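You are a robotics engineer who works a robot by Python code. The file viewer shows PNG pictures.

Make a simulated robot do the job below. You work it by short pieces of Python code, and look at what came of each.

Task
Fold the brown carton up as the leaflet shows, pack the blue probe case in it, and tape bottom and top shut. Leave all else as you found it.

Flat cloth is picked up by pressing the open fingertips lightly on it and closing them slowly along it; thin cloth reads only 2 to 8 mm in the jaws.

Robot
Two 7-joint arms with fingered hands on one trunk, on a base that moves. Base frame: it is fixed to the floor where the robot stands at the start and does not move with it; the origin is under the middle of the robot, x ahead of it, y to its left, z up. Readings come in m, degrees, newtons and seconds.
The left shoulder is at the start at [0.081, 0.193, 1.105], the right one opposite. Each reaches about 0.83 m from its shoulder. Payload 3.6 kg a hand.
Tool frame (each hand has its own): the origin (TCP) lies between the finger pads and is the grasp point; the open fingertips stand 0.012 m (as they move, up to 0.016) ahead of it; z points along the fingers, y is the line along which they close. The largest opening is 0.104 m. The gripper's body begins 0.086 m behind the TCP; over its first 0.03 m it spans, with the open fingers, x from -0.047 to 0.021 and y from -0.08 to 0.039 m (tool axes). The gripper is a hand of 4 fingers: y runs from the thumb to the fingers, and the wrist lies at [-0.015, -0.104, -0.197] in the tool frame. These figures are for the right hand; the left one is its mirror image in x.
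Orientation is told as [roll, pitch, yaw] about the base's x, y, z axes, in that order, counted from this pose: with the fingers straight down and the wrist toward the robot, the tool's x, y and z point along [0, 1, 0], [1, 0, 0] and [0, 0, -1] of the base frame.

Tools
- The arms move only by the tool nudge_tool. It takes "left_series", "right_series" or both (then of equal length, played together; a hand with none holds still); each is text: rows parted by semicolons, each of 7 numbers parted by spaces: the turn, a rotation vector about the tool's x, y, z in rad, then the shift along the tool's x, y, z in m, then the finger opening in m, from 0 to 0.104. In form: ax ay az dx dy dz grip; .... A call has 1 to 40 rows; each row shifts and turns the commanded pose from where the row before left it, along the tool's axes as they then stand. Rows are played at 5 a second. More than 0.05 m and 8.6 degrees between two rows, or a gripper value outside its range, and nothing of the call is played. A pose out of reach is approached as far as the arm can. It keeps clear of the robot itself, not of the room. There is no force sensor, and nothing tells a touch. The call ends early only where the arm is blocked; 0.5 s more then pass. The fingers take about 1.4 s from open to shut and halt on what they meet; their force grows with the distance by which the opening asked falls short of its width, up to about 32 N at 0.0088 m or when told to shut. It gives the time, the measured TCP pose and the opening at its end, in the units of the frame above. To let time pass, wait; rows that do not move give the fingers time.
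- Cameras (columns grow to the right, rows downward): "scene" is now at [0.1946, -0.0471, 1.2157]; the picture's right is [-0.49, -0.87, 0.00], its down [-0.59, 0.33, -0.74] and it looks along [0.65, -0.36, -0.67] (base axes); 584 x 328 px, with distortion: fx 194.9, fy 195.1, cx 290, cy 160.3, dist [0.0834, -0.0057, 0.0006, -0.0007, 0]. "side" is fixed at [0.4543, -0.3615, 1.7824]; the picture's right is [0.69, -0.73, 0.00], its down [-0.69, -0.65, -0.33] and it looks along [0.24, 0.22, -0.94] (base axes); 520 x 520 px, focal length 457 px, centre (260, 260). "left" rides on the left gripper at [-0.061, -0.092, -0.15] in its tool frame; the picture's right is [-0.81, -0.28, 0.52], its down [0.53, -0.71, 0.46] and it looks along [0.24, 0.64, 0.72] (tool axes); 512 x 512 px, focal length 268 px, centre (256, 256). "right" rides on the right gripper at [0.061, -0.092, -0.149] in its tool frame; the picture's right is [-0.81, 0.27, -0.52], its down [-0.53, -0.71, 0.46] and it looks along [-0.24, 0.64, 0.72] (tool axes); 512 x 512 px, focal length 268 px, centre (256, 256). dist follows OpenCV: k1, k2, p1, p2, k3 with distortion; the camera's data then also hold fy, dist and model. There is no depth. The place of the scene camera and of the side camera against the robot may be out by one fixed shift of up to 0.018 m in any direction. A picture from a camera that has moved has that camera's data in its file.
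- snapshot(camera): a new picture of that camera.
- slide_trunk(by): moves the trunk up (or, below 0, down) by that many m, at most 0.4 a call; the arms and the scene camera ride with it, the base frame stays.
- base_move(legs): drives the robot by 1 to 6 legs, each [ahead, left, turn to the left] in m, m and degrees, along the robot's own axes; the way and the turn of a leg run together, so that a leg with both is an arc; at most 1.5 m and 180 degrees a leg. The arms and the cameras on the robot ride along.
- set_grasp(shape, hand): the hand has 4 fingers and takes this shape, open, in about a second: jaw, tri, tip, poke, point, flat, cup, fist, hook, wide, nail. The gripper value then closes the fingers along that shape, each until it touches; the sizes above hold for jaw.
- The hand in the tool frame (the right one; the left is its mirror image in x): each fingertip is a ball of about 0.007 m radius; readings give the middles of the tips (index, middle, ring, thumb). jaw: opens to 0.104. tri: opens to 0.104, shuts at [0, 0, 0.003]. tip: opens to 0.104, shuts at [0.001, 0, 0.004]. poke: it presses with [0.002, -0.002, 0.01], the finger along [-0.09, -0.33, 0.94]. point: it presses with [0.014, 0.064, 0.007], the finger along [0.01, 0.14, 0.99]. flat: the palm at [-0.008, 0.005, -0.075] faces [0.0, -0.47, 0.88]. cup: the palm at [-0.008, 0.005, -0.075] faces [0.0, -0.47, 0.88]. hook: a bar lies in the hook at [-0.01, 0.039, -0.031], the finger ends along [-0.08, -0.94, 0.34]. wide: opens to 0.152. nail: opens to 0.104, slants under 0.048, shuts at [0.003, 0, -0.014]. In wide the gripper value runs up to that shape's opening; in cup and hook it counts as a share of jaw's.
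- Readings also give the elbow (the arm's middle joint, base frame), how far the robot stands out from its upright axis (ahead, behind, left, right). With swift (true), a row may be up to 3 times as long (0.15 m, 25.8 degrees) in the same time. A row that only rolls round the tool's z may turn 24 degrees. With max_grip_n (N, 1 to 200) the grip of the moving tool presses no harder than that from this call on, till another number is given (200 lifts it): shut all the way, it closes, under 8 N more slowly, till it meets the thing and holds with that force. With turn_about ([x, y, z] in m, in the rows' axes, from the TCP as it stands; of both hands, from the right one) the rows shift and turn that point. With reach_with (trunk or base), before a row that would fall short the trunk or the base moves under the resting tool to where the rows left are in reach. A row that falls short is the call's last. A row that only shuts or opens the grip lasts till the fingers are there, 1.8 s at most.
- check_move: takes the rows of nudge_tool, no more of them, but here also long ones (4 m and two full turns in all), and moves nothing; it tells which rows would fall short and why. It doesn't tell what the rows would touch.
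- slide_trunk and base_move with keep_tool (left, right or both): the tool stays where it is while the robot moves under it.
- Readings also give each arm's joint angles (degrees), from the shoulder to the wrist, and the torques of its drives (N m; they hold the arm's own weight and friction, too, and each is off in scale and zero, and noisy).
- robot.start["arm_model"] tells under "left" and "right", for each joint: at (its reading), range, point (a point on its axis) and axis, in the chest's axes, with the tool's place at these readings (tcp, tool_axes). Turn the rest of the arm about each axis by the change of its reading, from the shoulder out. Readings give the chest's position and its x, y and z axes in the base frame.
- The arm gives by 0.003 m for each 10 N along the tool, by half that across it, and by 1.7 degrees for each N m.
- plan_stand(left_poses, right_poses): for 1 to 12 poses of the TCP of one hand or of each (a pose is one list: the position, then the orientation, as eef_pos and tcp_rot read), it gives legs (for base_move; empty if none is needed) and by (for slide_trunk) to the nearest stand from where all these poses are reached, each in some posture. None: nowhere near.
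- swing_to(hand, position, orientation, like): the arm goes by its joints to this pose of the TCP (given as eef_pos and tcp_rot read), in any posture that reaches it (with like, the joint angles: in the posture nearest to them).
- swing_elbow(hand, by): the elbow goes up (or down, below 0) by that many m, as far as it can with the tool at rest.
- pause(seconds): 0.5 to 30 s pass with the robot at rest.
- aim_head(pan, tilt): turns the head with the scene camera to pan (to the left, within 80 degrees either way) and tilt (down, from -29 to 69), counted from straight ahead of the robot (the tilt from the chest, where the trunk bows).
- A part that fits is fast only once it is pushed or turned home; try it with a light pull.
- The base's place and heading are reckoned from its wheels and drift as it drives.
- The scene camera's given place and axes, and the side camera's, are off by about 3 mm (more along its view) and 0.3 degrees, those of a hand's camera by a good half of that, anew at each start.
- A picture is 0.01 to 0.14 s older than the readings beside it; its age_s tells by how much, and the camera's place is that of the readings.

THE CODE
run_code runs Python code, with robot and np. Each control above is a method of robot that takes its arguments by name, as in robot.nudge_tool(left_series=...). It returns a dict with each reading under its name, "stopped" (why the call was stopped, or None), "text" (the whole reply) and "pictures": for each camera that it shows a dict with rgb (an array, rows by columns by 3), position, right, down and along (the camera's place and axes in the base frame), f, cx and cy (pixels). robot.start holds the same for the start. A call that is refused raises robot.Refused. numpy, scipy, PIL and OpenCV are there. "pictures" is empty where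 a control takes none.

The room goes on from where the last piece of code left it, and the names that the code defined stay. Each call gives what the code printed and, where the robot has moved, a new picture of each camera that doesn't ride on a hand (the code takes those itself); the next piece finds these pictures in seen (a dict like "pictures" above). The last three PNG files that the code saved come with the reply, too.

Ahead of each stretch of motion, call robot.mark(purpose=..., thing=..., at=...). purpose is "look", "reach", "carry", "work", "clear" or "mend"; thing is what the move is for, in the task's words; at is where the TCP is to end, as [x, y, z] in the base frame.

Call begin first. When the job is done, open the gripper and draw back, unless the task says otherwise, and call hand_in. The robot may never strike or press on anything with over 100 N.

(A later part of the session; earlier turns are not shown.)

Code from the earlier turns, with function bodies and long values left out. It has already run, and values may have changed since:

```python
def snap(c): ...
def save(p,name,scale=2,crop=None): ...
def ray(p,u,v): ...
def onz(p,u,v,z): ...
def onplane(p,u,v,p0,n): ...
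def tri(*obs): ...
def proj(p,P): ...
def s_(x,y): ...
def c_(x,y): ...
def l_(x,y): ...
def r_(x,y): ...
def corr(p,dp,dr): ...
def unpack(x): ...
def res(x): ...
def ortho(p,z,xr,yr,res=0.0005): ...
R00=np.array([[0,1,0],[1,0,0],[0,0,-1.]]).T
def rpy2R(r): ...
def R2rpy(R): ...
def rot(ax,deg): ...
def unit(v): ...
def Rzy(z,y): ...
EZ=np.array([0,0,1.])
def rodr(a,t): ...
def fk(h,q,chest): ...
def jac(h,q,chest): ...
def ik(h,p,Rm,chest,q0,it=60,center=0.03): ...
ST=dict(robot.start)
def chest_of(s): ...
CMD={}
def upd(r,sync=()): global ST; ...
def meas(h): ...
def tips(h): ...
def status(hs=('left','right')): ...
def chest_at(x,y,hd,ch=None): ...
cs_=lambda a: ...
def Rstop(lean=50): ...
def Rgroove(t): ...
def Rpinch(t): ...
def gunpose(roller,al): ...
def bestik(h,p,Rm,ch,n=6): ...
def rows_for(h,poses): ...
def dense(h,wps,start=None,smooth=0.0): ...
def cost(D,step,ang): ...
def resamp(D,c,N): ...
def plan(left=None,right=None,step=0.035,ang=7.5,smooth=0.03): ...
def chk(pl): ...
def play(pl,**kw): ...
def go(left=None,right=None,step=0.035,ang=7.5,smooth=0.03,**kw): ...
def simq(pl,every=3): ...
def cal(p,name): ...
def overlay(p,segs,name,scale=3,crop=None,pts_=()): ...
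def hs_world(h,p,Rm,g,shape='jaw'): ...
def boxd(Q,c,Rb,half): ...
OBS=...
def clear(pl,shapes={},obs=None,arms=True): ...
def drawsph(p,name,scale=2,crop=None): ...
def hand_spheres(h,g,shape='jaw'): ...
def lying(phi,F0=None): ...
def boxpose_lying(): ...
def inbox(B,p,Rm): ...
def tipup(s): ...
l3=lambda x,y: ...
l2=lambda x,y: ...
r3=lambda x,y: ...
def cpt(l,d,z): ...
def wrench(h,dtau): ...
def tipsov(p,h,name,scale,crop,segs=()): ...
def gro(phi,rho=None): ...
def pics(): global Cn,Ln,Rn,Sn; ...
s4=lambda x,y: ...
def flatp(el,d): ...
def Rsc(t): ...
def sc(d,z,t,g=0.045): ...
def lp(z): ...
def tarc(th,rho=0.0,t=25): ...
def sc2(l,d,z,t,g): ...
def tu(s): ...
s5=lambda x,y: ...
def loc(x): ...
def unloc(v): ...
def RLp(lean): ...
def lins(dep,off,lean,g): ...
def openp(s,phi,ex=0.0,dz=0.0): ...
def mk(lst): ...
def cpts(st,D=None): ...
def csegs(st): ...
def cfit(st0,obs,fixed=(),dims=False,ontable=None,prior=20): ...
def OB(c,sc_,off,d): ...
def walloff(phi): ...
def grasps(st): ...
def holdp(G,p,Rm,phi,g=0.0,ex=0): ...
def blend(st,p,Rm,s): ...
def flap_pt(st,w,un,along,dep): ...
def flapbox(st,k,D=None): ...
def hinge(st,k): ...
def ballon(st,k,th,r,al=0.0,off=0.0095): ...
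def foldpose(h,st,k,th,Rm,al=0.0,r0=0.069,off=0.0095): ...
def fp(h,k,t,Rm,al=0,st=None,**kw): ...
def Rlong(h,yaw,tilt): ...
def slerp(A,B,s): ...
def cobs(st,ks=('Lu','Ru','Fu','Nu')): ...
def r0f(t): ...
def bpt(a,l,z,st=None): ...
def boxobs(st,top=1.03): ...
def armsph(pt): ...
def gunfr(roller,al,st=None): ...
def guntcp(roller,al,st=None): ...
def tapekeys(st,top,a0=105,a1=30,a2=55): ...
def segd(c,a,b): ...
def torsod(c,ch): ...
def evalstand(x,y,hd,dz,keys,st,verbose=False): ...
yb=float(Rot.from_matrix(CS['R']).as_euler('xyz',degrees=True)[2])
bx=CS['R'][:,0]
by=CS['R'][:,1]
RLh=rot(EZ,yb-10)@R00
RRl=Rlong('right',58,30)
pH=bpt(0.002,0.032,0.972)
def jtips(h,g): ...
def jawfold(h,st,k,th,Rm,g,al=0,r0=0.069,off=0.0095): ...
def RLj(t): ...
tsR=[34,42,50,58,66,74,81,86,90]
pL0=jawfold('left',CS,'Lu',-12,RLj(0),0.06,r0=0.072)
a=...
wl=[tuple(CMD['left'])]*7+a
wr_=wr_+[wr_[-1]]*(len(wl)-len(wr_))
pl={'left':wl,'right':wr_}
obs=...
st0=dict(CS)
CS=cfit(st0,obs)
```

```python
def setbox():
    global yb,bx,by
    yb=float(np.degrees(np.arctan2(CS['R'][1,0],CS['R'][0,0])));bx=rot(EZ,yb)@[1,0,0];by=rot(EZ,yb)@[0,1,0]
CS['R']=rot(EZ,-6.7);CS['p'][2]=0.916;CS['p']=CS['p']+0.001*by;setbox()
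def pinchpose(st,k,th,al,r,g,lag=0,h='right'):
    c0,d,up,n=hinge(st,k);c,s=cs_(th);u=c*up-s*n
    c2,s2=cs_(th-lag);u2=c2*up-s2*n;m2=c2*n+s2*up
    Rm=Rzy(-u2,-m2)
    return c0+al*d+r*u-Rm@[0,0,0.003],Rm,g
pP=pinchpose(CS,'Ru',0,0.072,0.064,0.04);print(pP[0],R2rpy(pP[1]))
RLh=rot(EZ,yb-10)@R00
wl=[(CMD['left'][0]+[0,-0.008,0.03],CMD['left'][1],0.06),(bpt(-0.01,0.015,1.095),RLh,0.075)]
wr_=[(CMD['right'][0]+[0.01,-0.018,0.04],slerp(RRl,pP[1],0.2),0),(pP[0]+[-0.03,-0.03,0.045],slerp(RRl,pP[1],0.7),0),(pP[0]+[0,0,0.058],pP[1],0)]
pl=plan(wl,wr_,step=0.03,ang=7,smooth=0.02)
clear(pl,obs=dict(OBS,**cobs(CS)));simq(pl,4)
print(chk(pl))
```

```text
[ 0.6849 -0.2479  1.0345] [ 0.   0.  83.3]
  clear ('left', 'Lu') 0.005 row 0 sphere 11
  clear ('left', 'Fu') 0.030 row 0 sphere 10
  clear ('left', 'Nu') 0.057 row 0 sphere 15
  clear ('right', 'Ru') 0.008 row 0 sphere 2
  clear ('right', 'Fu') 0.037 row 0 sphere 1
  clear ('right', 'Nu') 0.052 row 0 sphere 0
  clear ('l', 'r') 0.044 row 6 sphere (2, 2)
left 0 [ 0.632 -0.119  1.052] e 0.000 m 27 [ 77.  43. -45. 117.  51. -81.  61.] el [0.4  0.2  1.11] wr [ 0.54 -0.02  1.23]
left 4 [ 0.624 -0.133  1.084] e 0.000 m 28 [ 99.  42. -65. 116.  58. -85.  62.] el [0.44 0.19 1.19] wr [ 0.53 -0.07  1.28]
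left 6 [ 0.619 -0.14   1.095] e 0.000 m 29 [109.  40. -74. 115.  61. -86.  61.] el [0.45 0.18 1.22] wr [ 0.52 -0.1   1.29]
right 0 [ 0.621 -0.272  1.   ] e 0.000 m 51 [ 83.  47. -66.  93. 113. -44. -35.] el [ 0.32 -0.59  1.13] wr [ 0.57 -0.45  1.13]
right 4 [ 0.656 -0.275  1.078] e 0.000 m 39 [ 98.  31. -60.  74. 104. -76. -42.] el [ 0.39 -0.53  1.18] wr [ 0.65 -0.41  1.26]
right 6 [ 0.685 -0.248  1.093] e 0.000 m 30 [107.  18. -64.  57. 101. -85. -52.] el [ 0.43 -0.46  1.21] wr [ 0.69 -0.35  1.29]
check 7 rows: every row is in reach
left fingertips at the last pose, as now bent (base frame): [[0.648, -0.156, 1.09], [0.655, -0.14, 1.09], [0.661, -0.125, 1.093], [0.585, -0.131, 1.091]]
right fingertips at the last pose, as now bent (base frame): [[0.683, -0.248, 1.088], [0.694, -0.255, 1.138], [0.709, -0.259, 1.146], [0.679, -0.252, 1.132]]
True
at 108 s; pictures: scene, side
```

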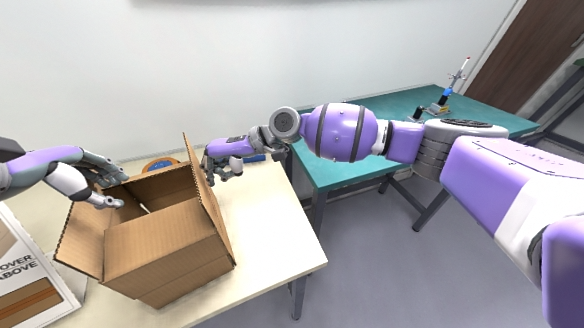

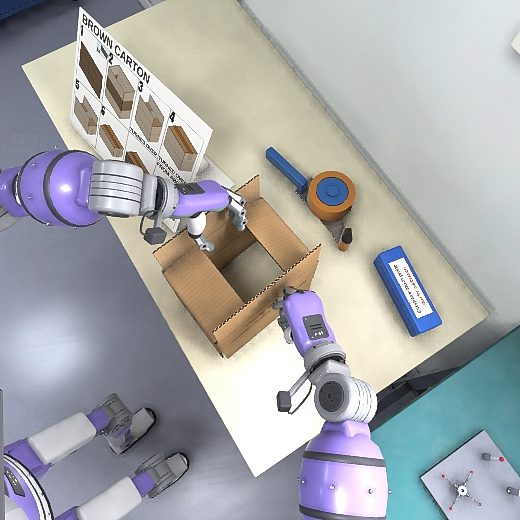

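```python
stT=dict(CS);stT['p']=np.array([0.605,-0.265,0.916]);stT['R']=rot(EZ,-7)
q=np.array(ST['right_joint angles'])
for th,lag in((0,0),(20,5),(35,8),(35,15)):
    p,Rm,g=pinchpose(stT,'Ru',th,0.072,0.064,0,lag);q,e,m,pt=ik('right',p,Rm,chest_of(ST),q,40);print(th,p.round(3),round(e,3),round(m),q.round())
wl=[(CMD['left'][0]+[0,-0.006,0.03],CMD['left'][1],0.06),(bpt(-0.012,0.032,1.095),RLh,0.075)]
pl=plan(wl,wr_,step=0.03,ang=7,smooth=0.02)
clear(pl,obs=dict(OBS,**cobs(CS)))
if chk(pl):
    robot.mark(purpose='mend',thing='brown carton: take the right long flap in a pinch',at=[float(v) for v in pP[0]])
    play(pl);upd(robot.set_grasp(shape='jaw',hand='right'));CMD['right'][2]=0.104
    status();pics()
    overlay(Sn,csegs(CS),'s.png',4,(130,150,360,380))
    overlay(Ln,csegs(CS),'l.png',2);overlay(Rn,csegs(CS),'r.png',2)
```

```text
0 [ 0.663 -0.357  1.034] 0.0 32 [100.  34. -66.  64. 106. -83. -61.]
20 [ 0.665 -0.335  1.031] 0.0 30 [107.  27. -76.  64.  98. -85. -53.]
35 [ 0.667 -0.319  1.023] 0.0 27 [111.  19. -84.  60.  94. -88. -48.]
35 [ 0.667 -0.32   1.023] 0.0 30 [109.  23. -80.  62.  96. -85. -50.]
  clear ('left', 'Lu') 0.004 row 0 sphere 11
  clear ('left', 'Fu') 0.031 row 0 sphere 10
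  clear ('left', 'Nu') 0.057 row 0 sphere 15
  clear ('right', 'Ru') 0.008 row 0 sphere 2
  clear ('right', 'Fu') 0.037 row 0 sphere 1
  clear ('right', 'Nu') 0.052 row 0 sphere 0
check 7 rows: every row is in reach
left fingertips at the last pose, as now bent (base frame): [[0.648, -0.139, 1.09], [0.655, -0.123, 1.09], [0.661, -0.108, 1.093], [0.586, -0.114, 1.091]]
right fingertips at the last pose, as now bent (base frame): [[0.683, -0.248, 1.088], [0.694, -0.255, 1.138], [0.709, -0.259, 1.146], [0.679, -0.252, 1.132]]
left pos [ 0.6165 -0.1212  1.0935] rpy [ -0.1   0.2 -16.7] err mm [-2.   1.7 -1.5] deg [-0.   0.2  0. ] gap 0.0757
   q [89.4, 34.7, -49.2, 116.3, 51.0, -100.7, 49.9] tau [13.89, 1.12, 4.78, 3.04, -0.29, 0.3, 0.05]
right pos [ 0.6843 -0.2508  1.0914] rpy [ 0.2  0.2 83.5] err mm [-0.6 -2.9 -1.1] deg [-0.2  0.2  0.2] gap 0.0934
   q [111.9, 20.1, -75.2, 56.6, 111.0, -79.8, -53.3] tau [20.83, 0.41, 7.94, 0.7, 0.74, 0.43, 0.11]
t 111.1 base [0.1039, -0.1593, -5.8] chest [0.138, -0.1646, 1.2366] [0.9202, -0.0956, -0.3796]
at 111 s; pictures: scene, side, s.png, l.png, r.png
```

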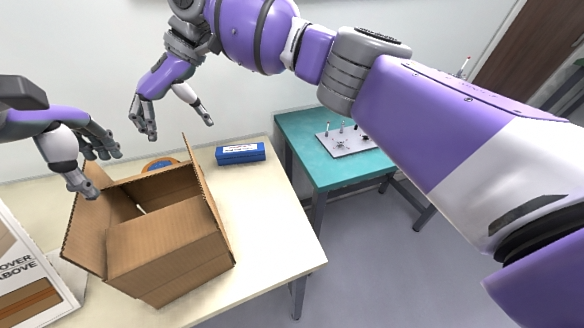

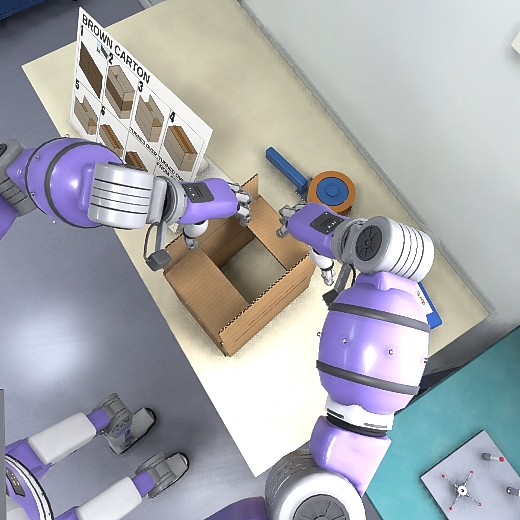

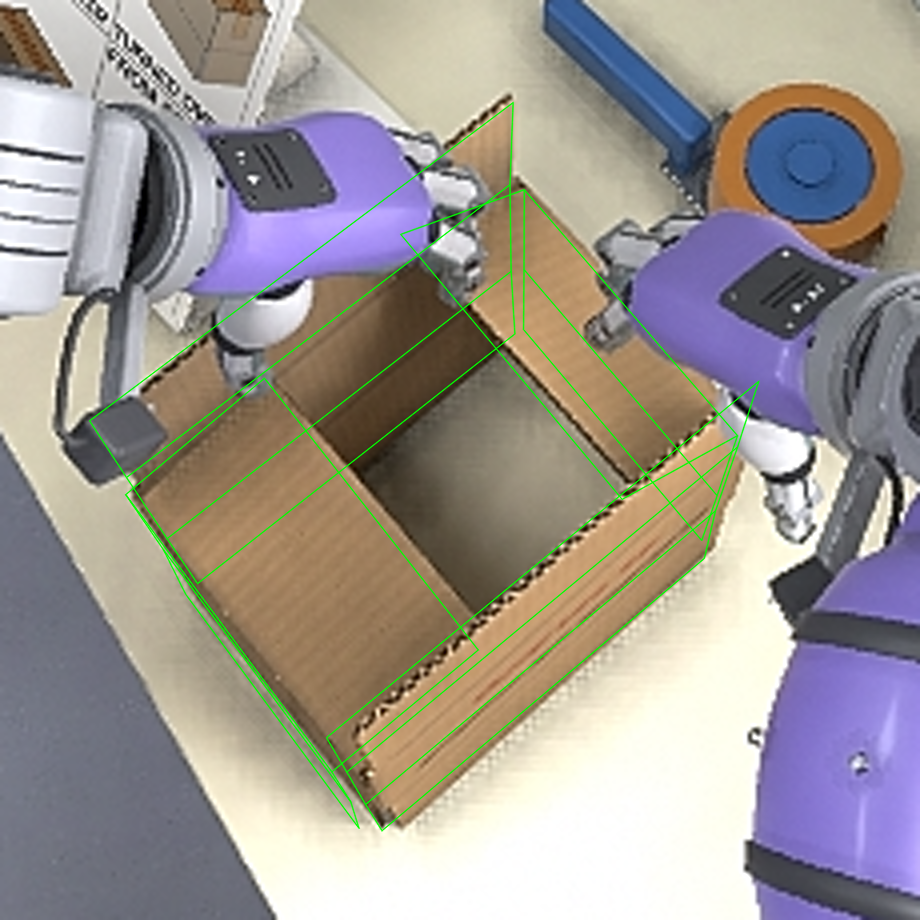

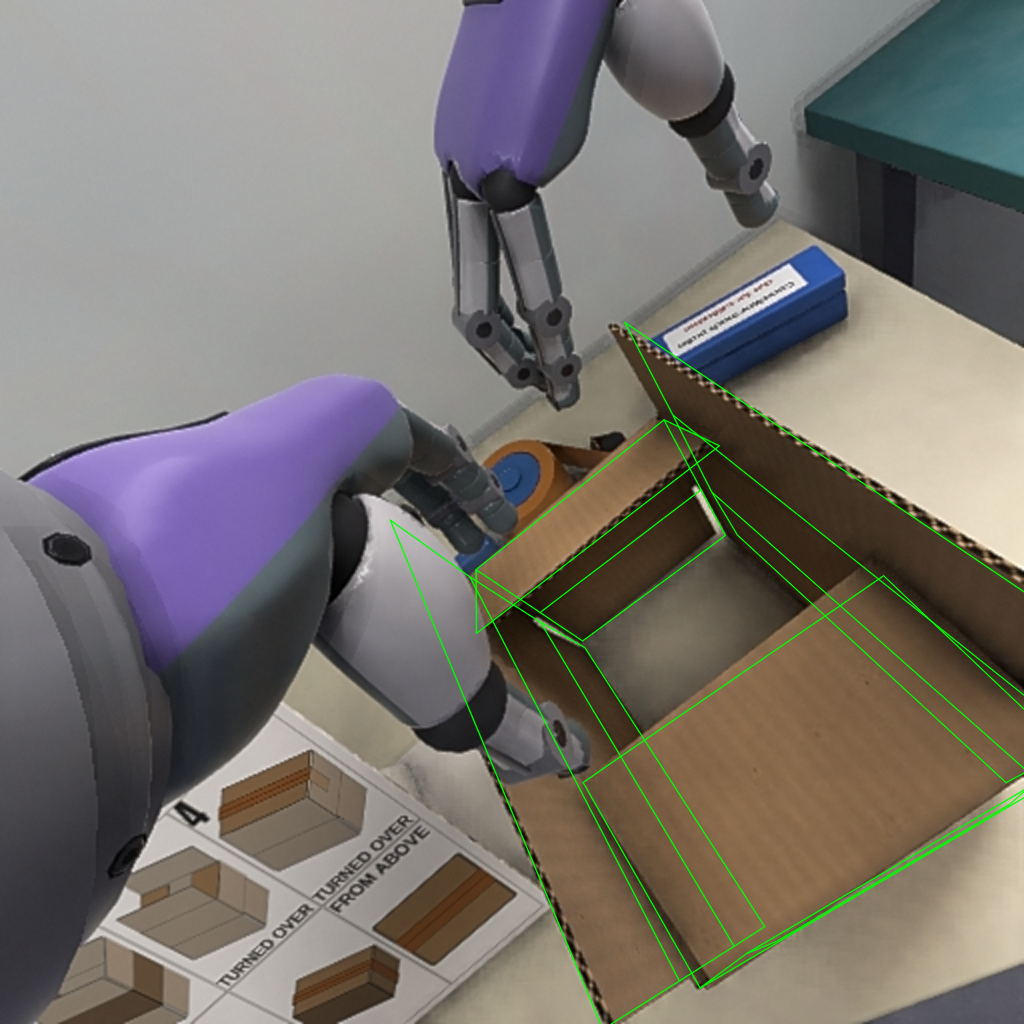

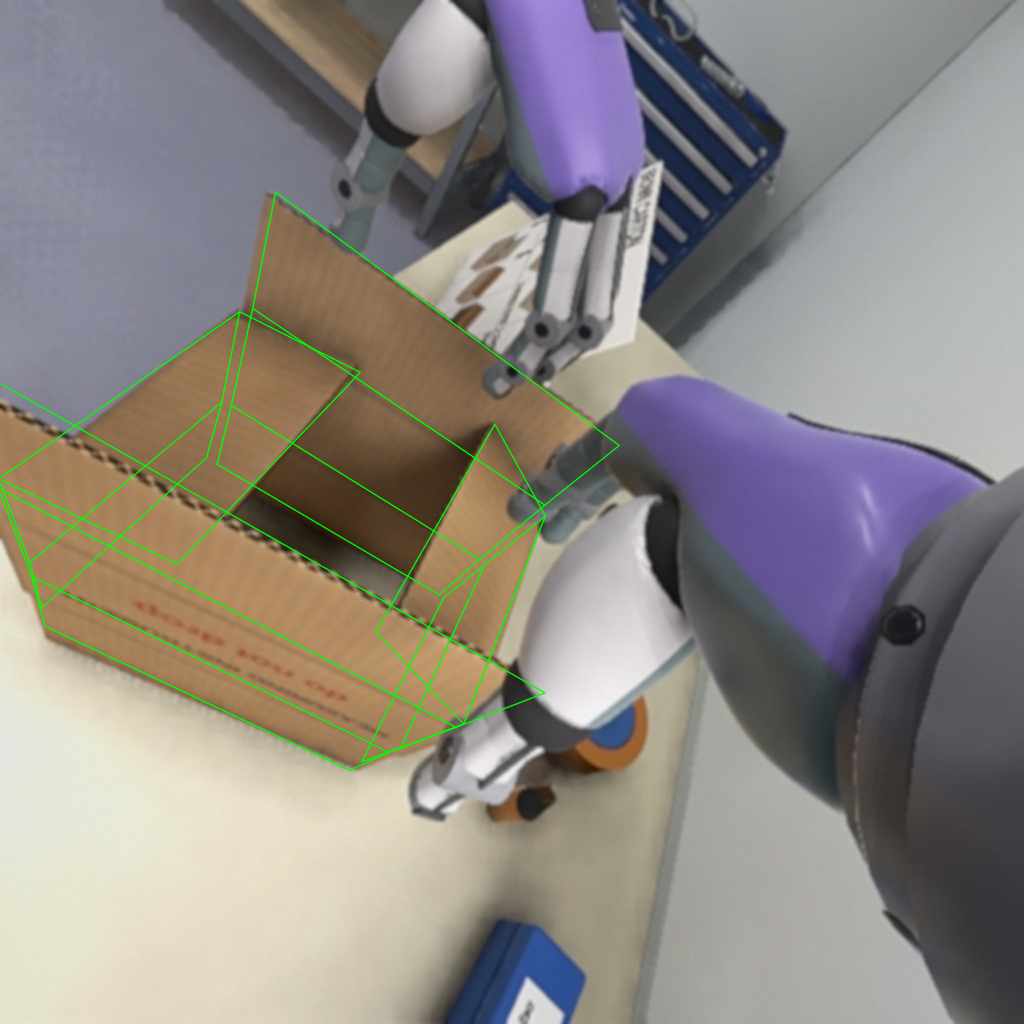

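```python
obs=OB(Sn,4,(130,150),dict(Lu0=(512,95),Ru0=(354,738),Fuh1=(519,180),Nuh0=(135,487),Nu0=(272,378),Rd0=(400,828),Rd1=(712,555)))\
+OB(Ln,2,(0,0),dict(Ru1=(613,327),Fu0=(706,445),Nu1=(877,568),Nuh0=(706,987),Fuh0=(655,418)))\
+OB(Rn,2,(0,0),dict(Lu1=(272,192),Nu0=(362,373),Fu1=(493,424),Nuh0=(240,313),Rd0=(48,636),Rd1=(355,770)))
CS=cfit(CS,obs,ontable=0.916);setbox()
overlay(Ln,csegs(CS),'l.png',2);overlay(Rn,csegs(CS),'r.png',2)
pP=pinchpose(CS,'Ru',-CS['b']['Ru'],0.072,0.064,0.04);print(pP[0],R2rpy(pP[1]))
```

```text
p [ 0.6301 -0.1557  0.9164] loc [0.019  0.1068 0.9164] rpy [ 0.1  0.  -5. ] phi 87.4 {'Ru': 0.2, 'Rd': 4.2, 'Fu': -60.8, 'Fd': -0.2, 'Lu': -2.7, 'Ld': -1.8, 'Nu': -77.2, 'Nd': 2.6}
res px [('Ru0', 2.7), ('Nuh0', 2.6), ('Ru1', 2.8), ('Fu0', 2.3), ('Nu1', 2.3), ('Nuh0', 3.8)] rms 1.81 lowest 0.7803
[ 0.6906 -0.2463  1.0346] [ 0.0296 -0.3375 84.9861]
at 111 s; pictures: l.png, r.png
```

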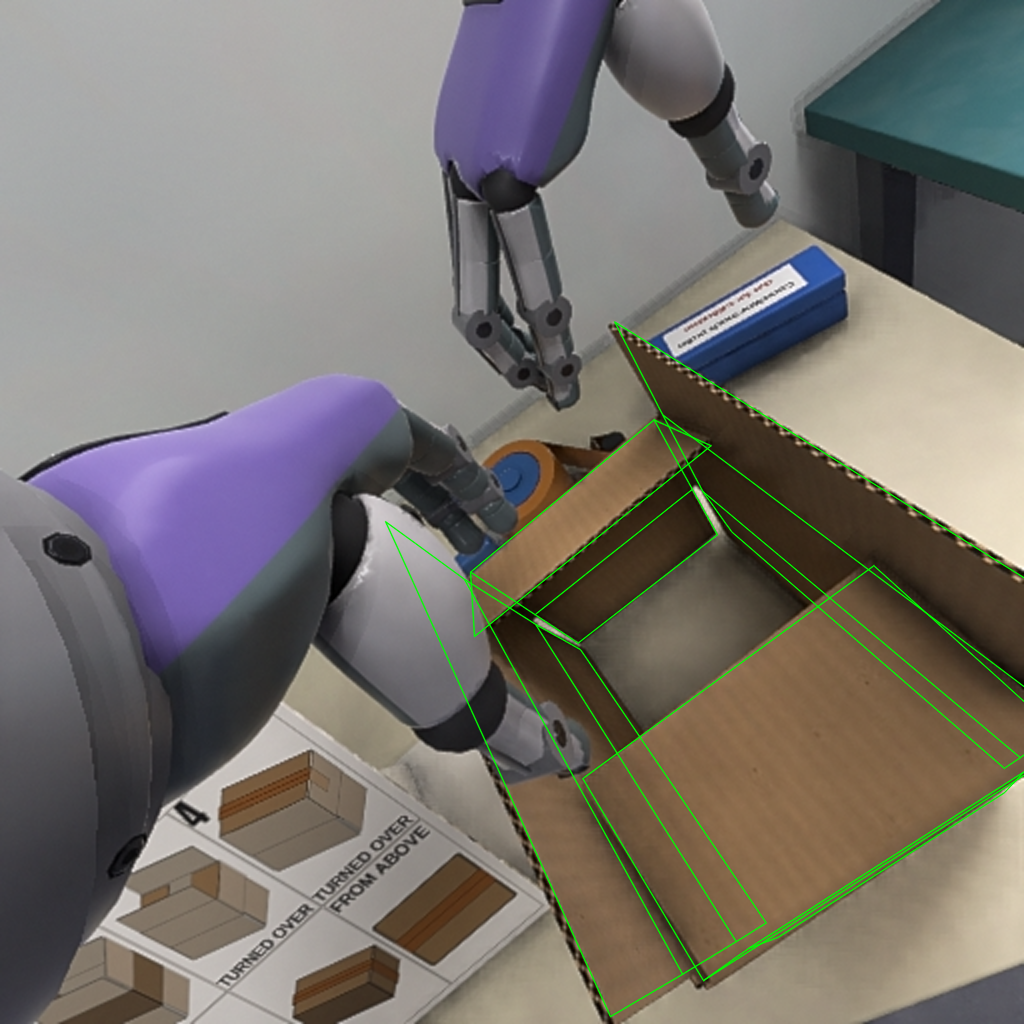

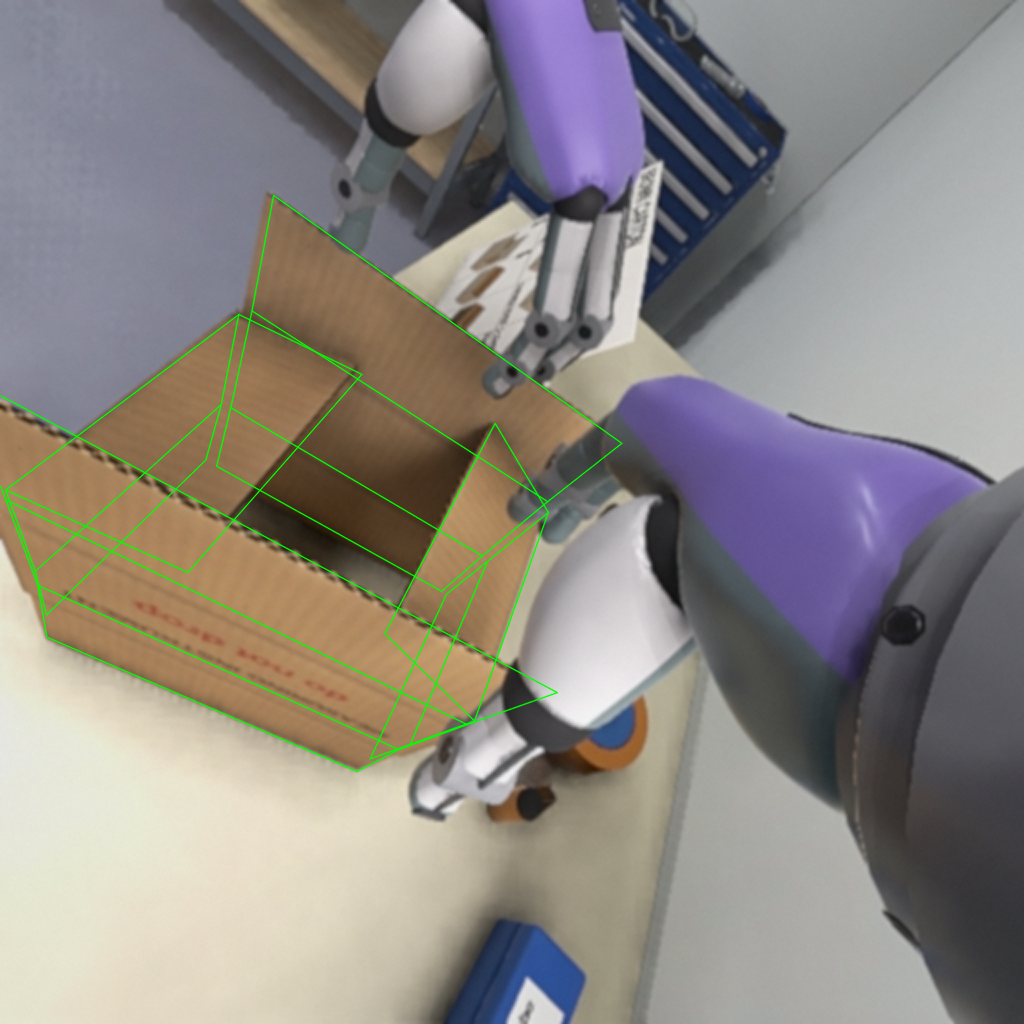

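```python
CS['R']=rot(EZ,yb);pP=pinchpose(CS,'Ru',0,0.072,0.064,0.03);off=np.array([0.0005,0.001,0.0])
robot.mark(purpose='reach',thing='brown carton: right long flap',at=[float(v) for v in pP[0]])
pl=plan(right=[(pP[0]+off+[0,0,0.03],pP[1],0.05),(pP[0]+off,pP[1],0.025)],step=0.02,smooth=0.01)
pl['right']+=[(pP[0]+off,pP[1],0.0)]
if chk(pl):
    play(pl);status(('right',));print(ST['right_fingertips'])
    pics();overlay(Rn,csegs(CS),'r.png',2)
    if 0.0005<ST['right_finger_gap']<0.008:
        stT=dict(CS);stT['p']=np.array([0.607,-0.262,0.916]);stT['R']=rot(EZ,-6.5)
        pT=pinchpose(stT,'Ru',0,0.072,0.064,0.0)
        RLh=rot(EZ,-6.5-10)@R00
        pl=plan([(bpt(0.002,0.032,1.085,stT),RLh,0.104)],[(pT[0]+off,pT[1],0)],step=0.016,smooth=0)
        clear(pl)
        if chk(pl):
            robot.mark(purpose='mend',thing='brown carton: draw it back to its place',at=[float(v) for v in pT[0]])
            play(pl);status();pics();CS=stT;setbox()
            overlay(Sn,csegs(CS),'s.png',4,(150,180,380,410))
            overlay(Ln,csegs(CS),'l.png',2);overlay(Rn,csegs(CS),'r.png',2)
```

```text
check 6 rows: every row is in reach
right fingertips at the last pose, as now bent (base frame): [[0.69, -0.192, 1.03], [0.707, -0.192, 1.03], [0.724, -0.196, 1.033], [0.686, -0.304, 1.032]]
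right pos [ 0.6915 -0.2459  1.0335] rpy [ 0.2  0.1 85. ] err mm [ 0.4 -1.1 -1.4] deg [-0.1  0.2  0. ] gap 0.0001
   q [107.1, 18.4, -77.4, 53.3, 110.8, -76.1, -59.3] tau [20.4, 0.36, 7.54, 0.96, 0.75, 0.4, 0.1]
t 114.1 base [0.1038, -0.1593, -5.8] chest [0.1379, -0.1647, 1.2366] [0.9203, -0.0956, -0.3794]
[[0.0073, 0.003, 0.0037], [-0.0107, 0.0036, 0.0027], [-0.0284, 0.004, 0.001], [-0.0003, -0.0097, 0.0032]]
at 114 s; pictures: scene, side, r.png
```

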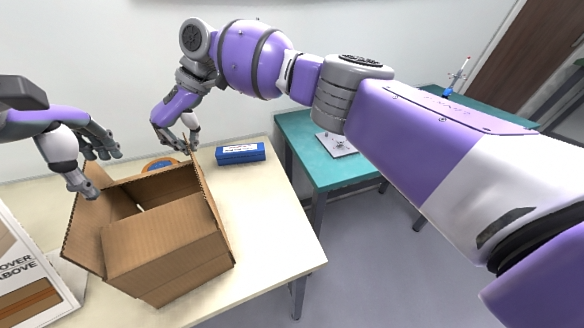

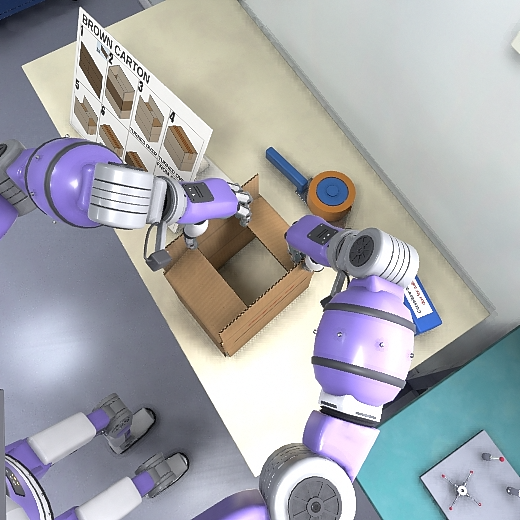

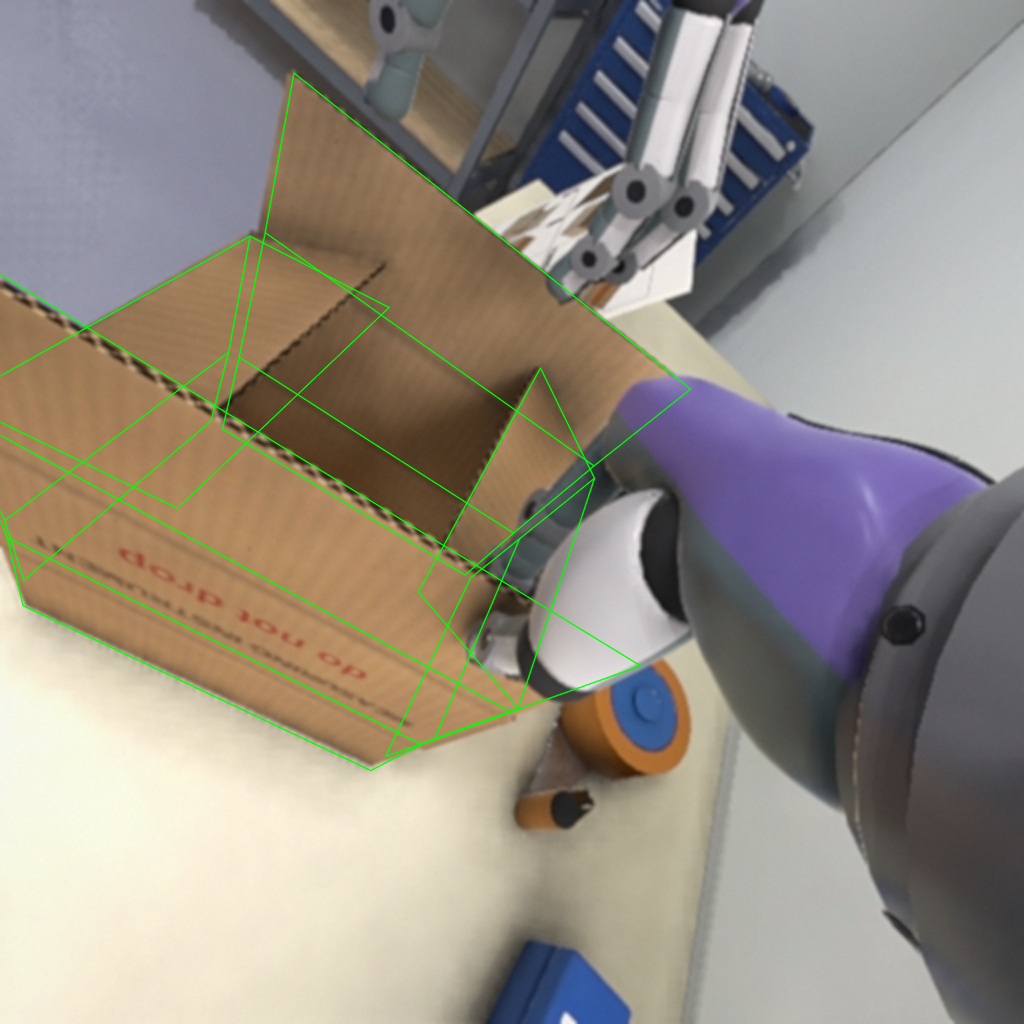

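```python
stT=dict(CS);stT['p']=np.array([0.607,-0.262,0.916]);stT['R']=rot(EZ,-6.5);stT['b']=dict(CS['b'],Nu=-60)
pT=pinchpose(stT,'Ru',0,0.072,0.064,0.0);off=np.array([0.0005,0.003,0.0005])
RLh=rot(EZ,-6.5-10)@R00
pl=plan([(bpt(0.002,0.032,1.075,stT),RLh,0.104)],[(pT[0]+off,pT[1],0)],step=0.016,smooth=0)
clear(pl)
if chk(pl):
    robot.mark(purpose='mend',thing='brown carton: draw it back to its place',at=[float(v) for v in pT[0]])
    play(pl);status();pics();CS=stT;setbox()
    overlay(Sn,csegs(CS),'s.png',4,(150,180,380,410))
    overlay(Ln,csegs(CS),'l.png',2);overlay(Rn,csegs(CS),'r.png',2)
```

```text
clear ('l', 'r') 0.047 row 6 sphere (0, 2)
check 7 rows: every row is in reach
left fingertips at the last pose, as now bent (base frame): [[0.652, -0.249, 1.07], [0.657, -0.233, 1.07], [0.662, -0.217, 1.074], [0.567, -0.218, 1.071]]
right fingertips at the last pose, as now bent (base frame): [[0.659, -0.348, 1.03], [0.677, -0.35, 1.031], [0.694, -0.351, 1.033], [0.665, -0.361, 1.031]]
left pos [ 0.6109 -0.2322  1.0728] rpy [  0.    0.2 -16.6] err mm [-1.7 -1.8 -2.2] deg [ 0.1  0.2 -0.1] gap 0.1023
   q [91.7, 17.8, -58.3, 107.1, 41.9, -101.7, 57.2] tau [15.23, -0.59, 5.25, 3.16, -0.39, 0.32, 0.09]
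right pos [ 0.6659 -0.3519  1.0329] rpy [ 0.4  0.  83.8] err mm [ 0.2 -1.3 -2.1] deg [0.  0.4 0.3] gap 0.0001
   q [104.1, 33.1, -73.3, 61.7, 111.2, -80.5, -63.3] tau [20.52, 0.26, 8.07, 0.88, 0.72, 0.12, 0.04]
t 116.0 base [0.1038, -0.1593, -5.8] chest [0.1362, -0.1653, 1.2365] [0.9212, -0.0956, -0.3772]
at 116 s; pictures: scene, side, s.png, l.png, r.png
```

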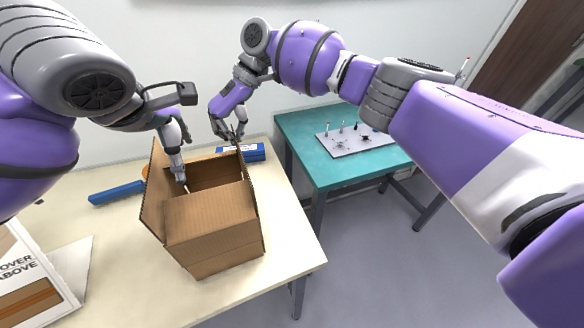

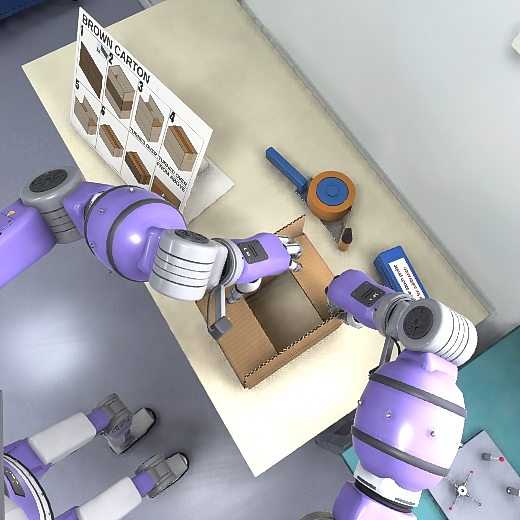

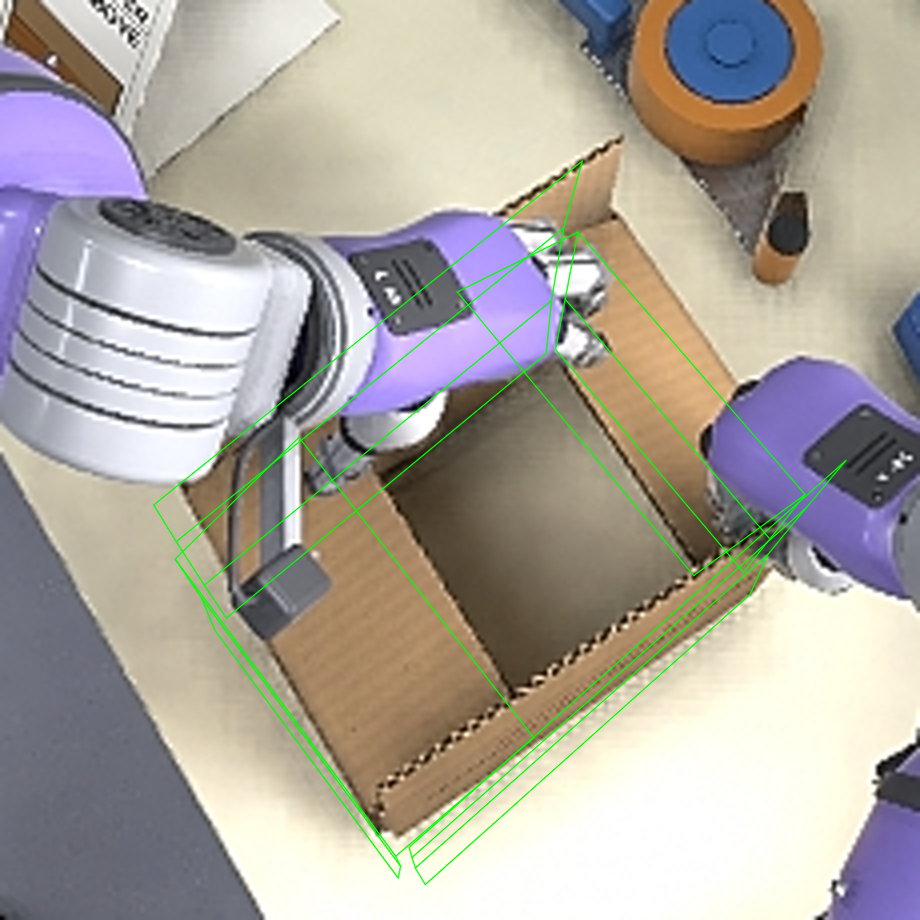

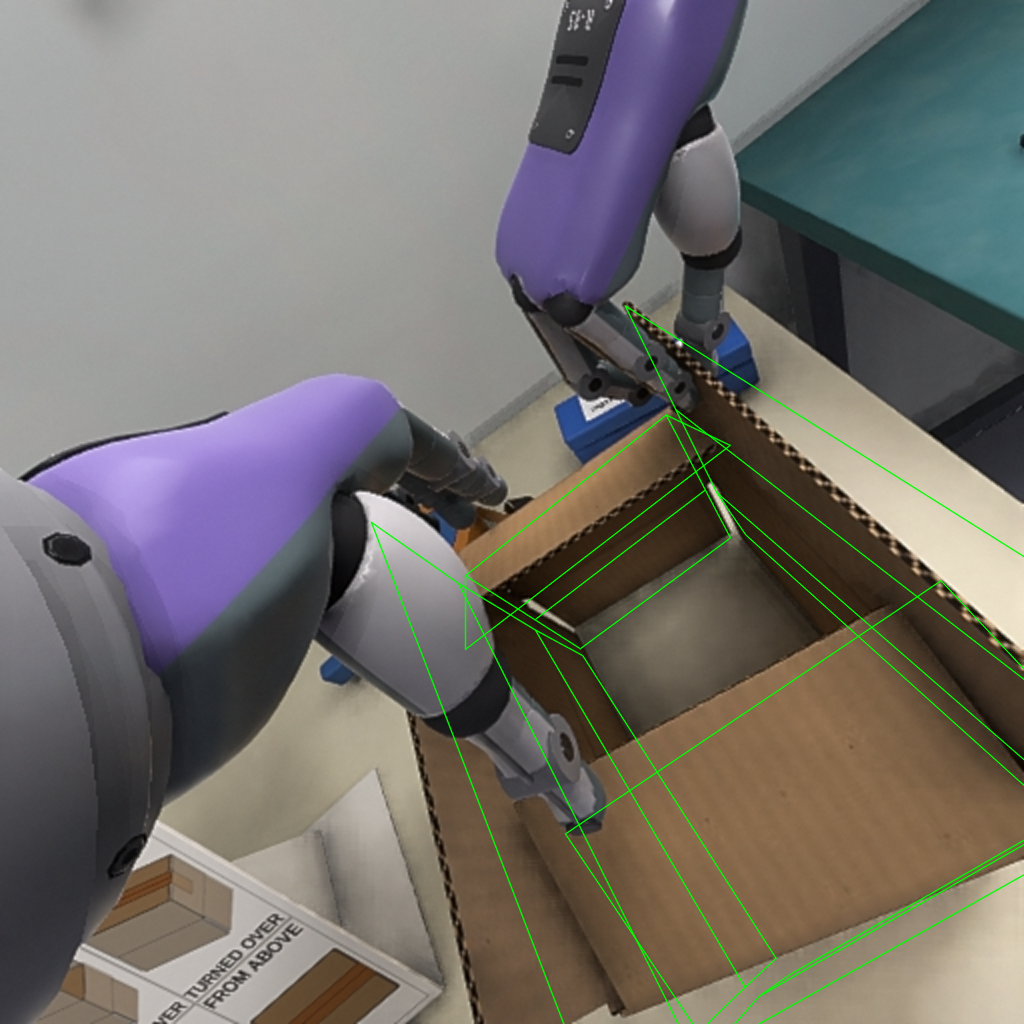

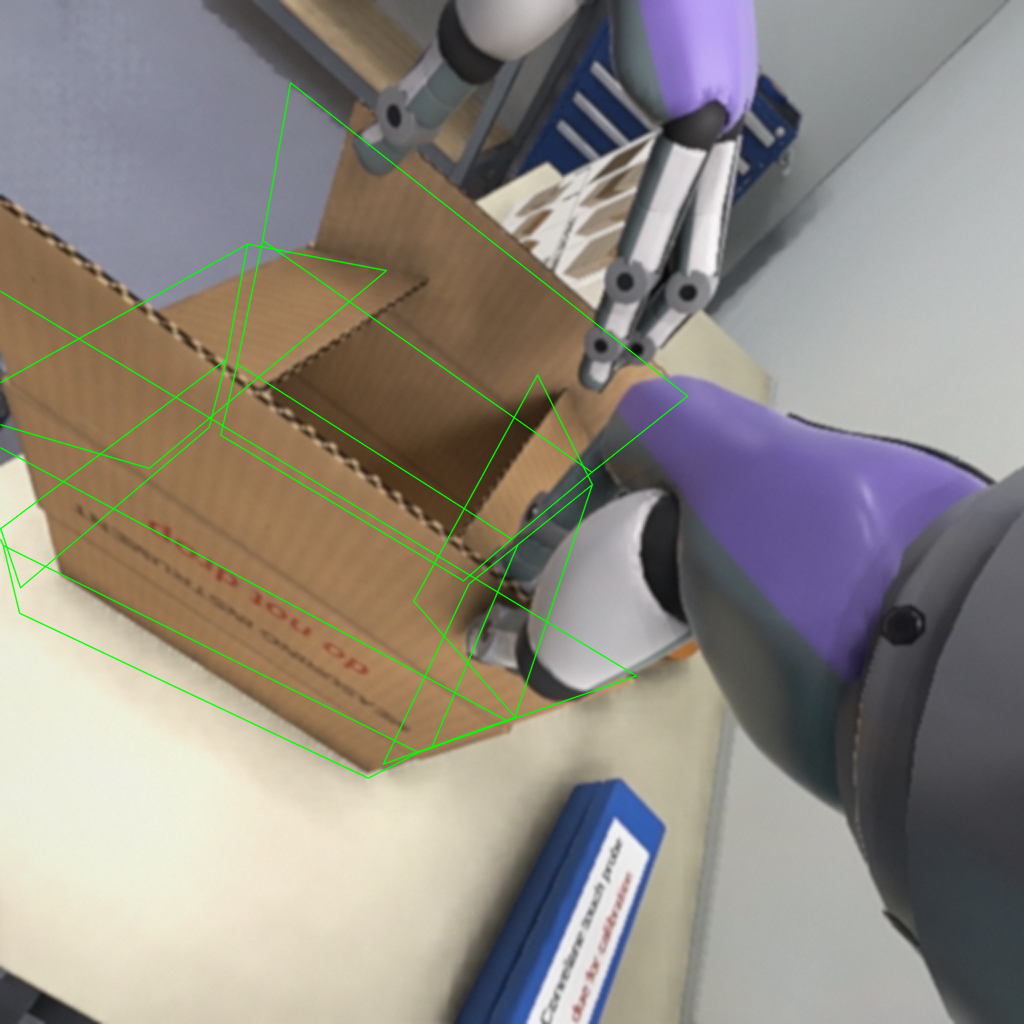

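```python
obs=OB(Sn,4,(150,180),dict(Lu0=(622,137),Ru0=(377,792),Fuh1=(615,214),Rd0=(397,836),Nuh1=(380,832)))\
+OB(Ln,2,(0,0),dict(Ru1=(626,304),Fu0=(722,441),Nu1=(890,605),Nu0=(514,803),Nuh0=(622,1013)))\
+OB(Rn,2,(0,0),dict(Nu0=(428,280),Fu1=(565,388),Nuh0=(312,245),Rd0=(62,572),Rd1=(367,772)))
CS=cfit(CS,obs,ontable=0.916);setbox();CS['R']=rot(EZ,yb)
overlay(Ln,csegs(CS),'l.png',2);overlay(Rn,csegs(CS),'r.png',2)
T=tips('right');c0,d,up,n=hinge(CS,'Ru');print(((T-c0)@np.stack([d,n,up],1)).round(4), (meas('right')[0]-c0)@np.stack([d,n,up],1))
```

```text
p [ 0.6186 -0.2542  0.918 ] loc [0.0179 0.0077 0.918 ] rpy [  0.2   0.3 -13.1] phi 88.0 {'Ru': -0.9, 'Rd': 0.5, 'Fu': -60.8, 'Fd': -0.2, 'Lu': -1.3, 'Ld': -1.8, 'Nu': -60.8, 'Nd': 2.6}
res px [('Nuh1', 7.2), ('Ru1', 2.5), ('Fu0', 2.2), ('Nu1', 2.3), ('Nuh0', 2.9), ('Nuh0', 4.9), ('Rd1', 1.8)] rms 2.73 lowest 0.7811
[[ 0.0642 -0.004   0.058 ]
 [ 0.0812 -0.0041  0.0603]
 [ 0.0974 -0.0055  0.0648]
 [ 0.0706  0.0086  0.0609]] [0.071  0.     0.0634]
at 116 s; pictures: l.png, r.png
```

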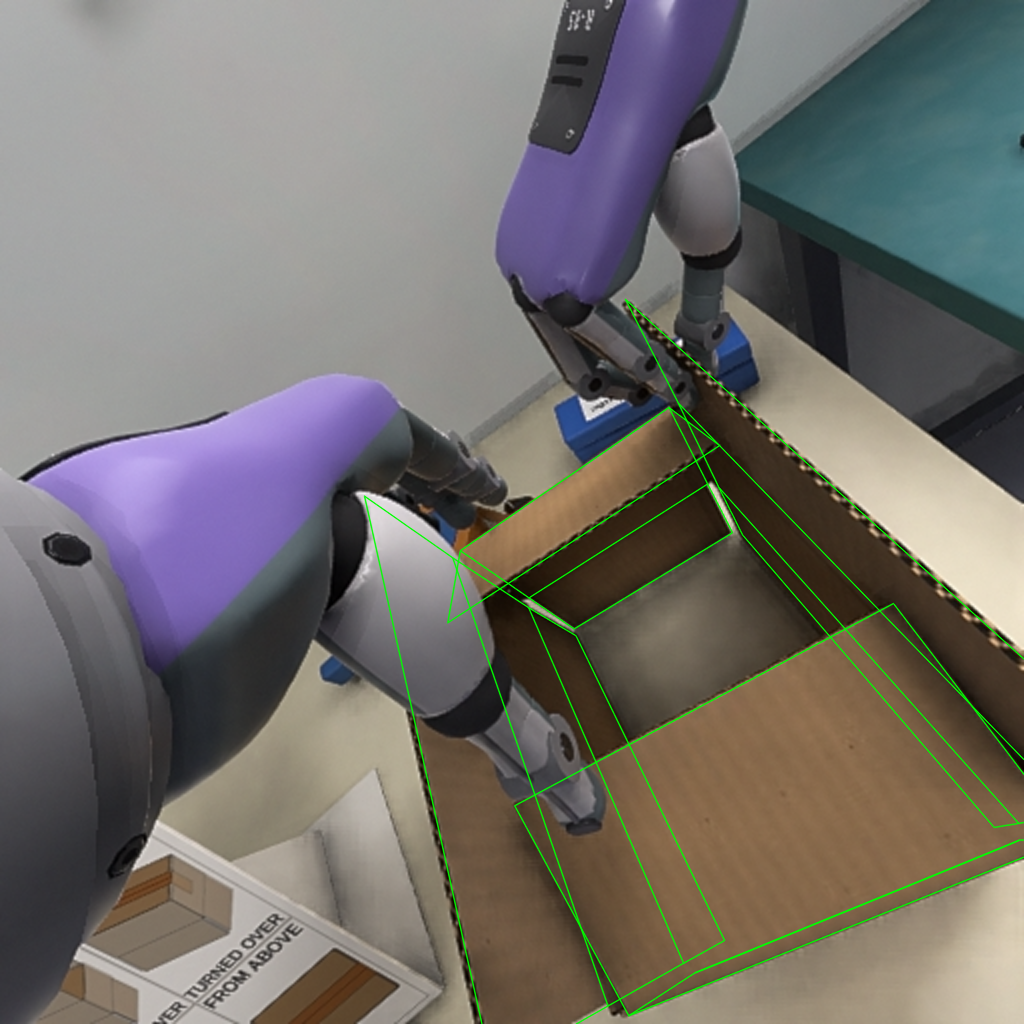

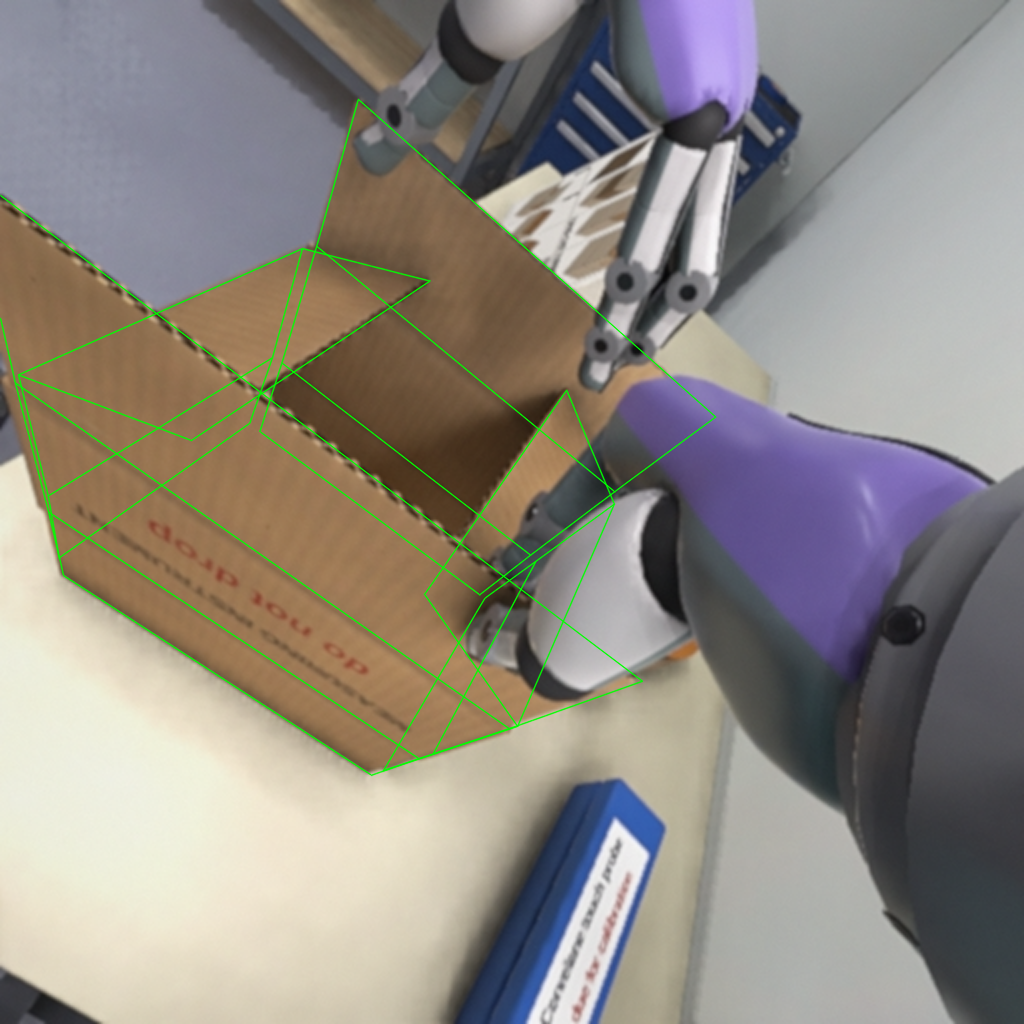

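```python
CS['p'][2]=0.9165
RLh=rot(EZ,yb-10)@R00;pH=bpt(0.002,0.034,0.970)
c0,d,up,n=hinge(CS,'Ru');PR0=[CMD['right'][0].copy(),CMD['right'][1].copy()]
def swingR(t,pre=0.003):
    Q=rot(d,-t);return (c0+Q@(PR0[0]-pre*EZ-c0),Q@PR0[1],0.0)
print(swingR(30)[0]-PR0[0])
a=plan(left=[(pH+[0,0,0.05],RLh,0.104),(pH,RLh,0.098)],step=0.016,smooth=0.01)['left']
wr_=[swingR(0,0.002*min(1,(i+1)/3)) for i in range(len(a))]+[swingR(t) for t in (3,8,14,20,25)]
wl=a+[a[-1]]*5
pl={'left':wl,'right':wr_};clear(pl,obs=dict(OBS,**cobs(CS,('Lu',))))
clear({'left':[a[-1]],'right':[swingR(38)]})
if chk(pl):
    robot.mark(purpose='work',thing='brown carton: hold short flaps down, fold right long flap',at=[float(v) for v in swingR(38)[0]])
    play(pl);status();pics()
    stx=dict(CS);stx['b']=dict(CS['b'],Fu=-94,Nu=-94,Ru=-25)
    overlay(Sn,csegs(stx),'s.png',4,(150,180,380,410))
    overlay(Ln,csegs(stx),'l.png',2);overlay(Rn,csegs(stx),'r.png',2)
```

```text
[ 0.0072  0.031  -0.0122]
  clear ('left', 'Lu') 0.005 row 6 sphere 19
  clear ('l', 'r') 0.024 row 11 sphere (21, 4)
  clear ('l', 'r') 0.008 row 0 sphere (3, 2)
check 12 rows: every row is in reach
left fingertips at the last pose, as now bent (base frame): [[0.679, -0.251, 0.966], [0.685, -0.235, 0.965], [0.693, -0.221, 0.969], [0.572, -0.199, 0.968]]
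right fingertips at the last pose, as now bent (base frame): [[0.666, -0.324, 1.018], [0.682, -0.326, 1.02], [0.699, -0.327, 1.023], [0.67, -0.335, 1.026]]
left pos [ 0.6267 -0.2214  0.9701] rpy [  0.2  -0.2 -22.9] err mm [-1.6  0.1  0.1] deg [ 0.1 -0.3  0.2] gap 0.0972
   q [81.5, 23.5, -63.7, 104.9, 35.5, -84.8, 50.2] tau [12.86, -0.92, 4.15, 4.23, 0.06, 0.22, 0.13]
right pos [ 0.6718 -0.3277  1.0264] rpy [ 3.2 24.9 84.3] err mm [ 0.  -3.3  0.9] deg [-0.1  0.1  0.1] gap 0.0001
   q [112.9, 18.0, -87.0, 53.5, 100.0, -88.0, -52.9] tau [18.56, -1.38, 5.74, 0.25, 0.6, 0.39, -0.02]
t 119.0 base [0.1038, -0.1593, -5.8] chest [0.1354, -0.1657, 1.2364] [0.9208, -0.0955, -0.3781]
at 119 s; pictures: scene, side, s.png, l.png, r.png
```

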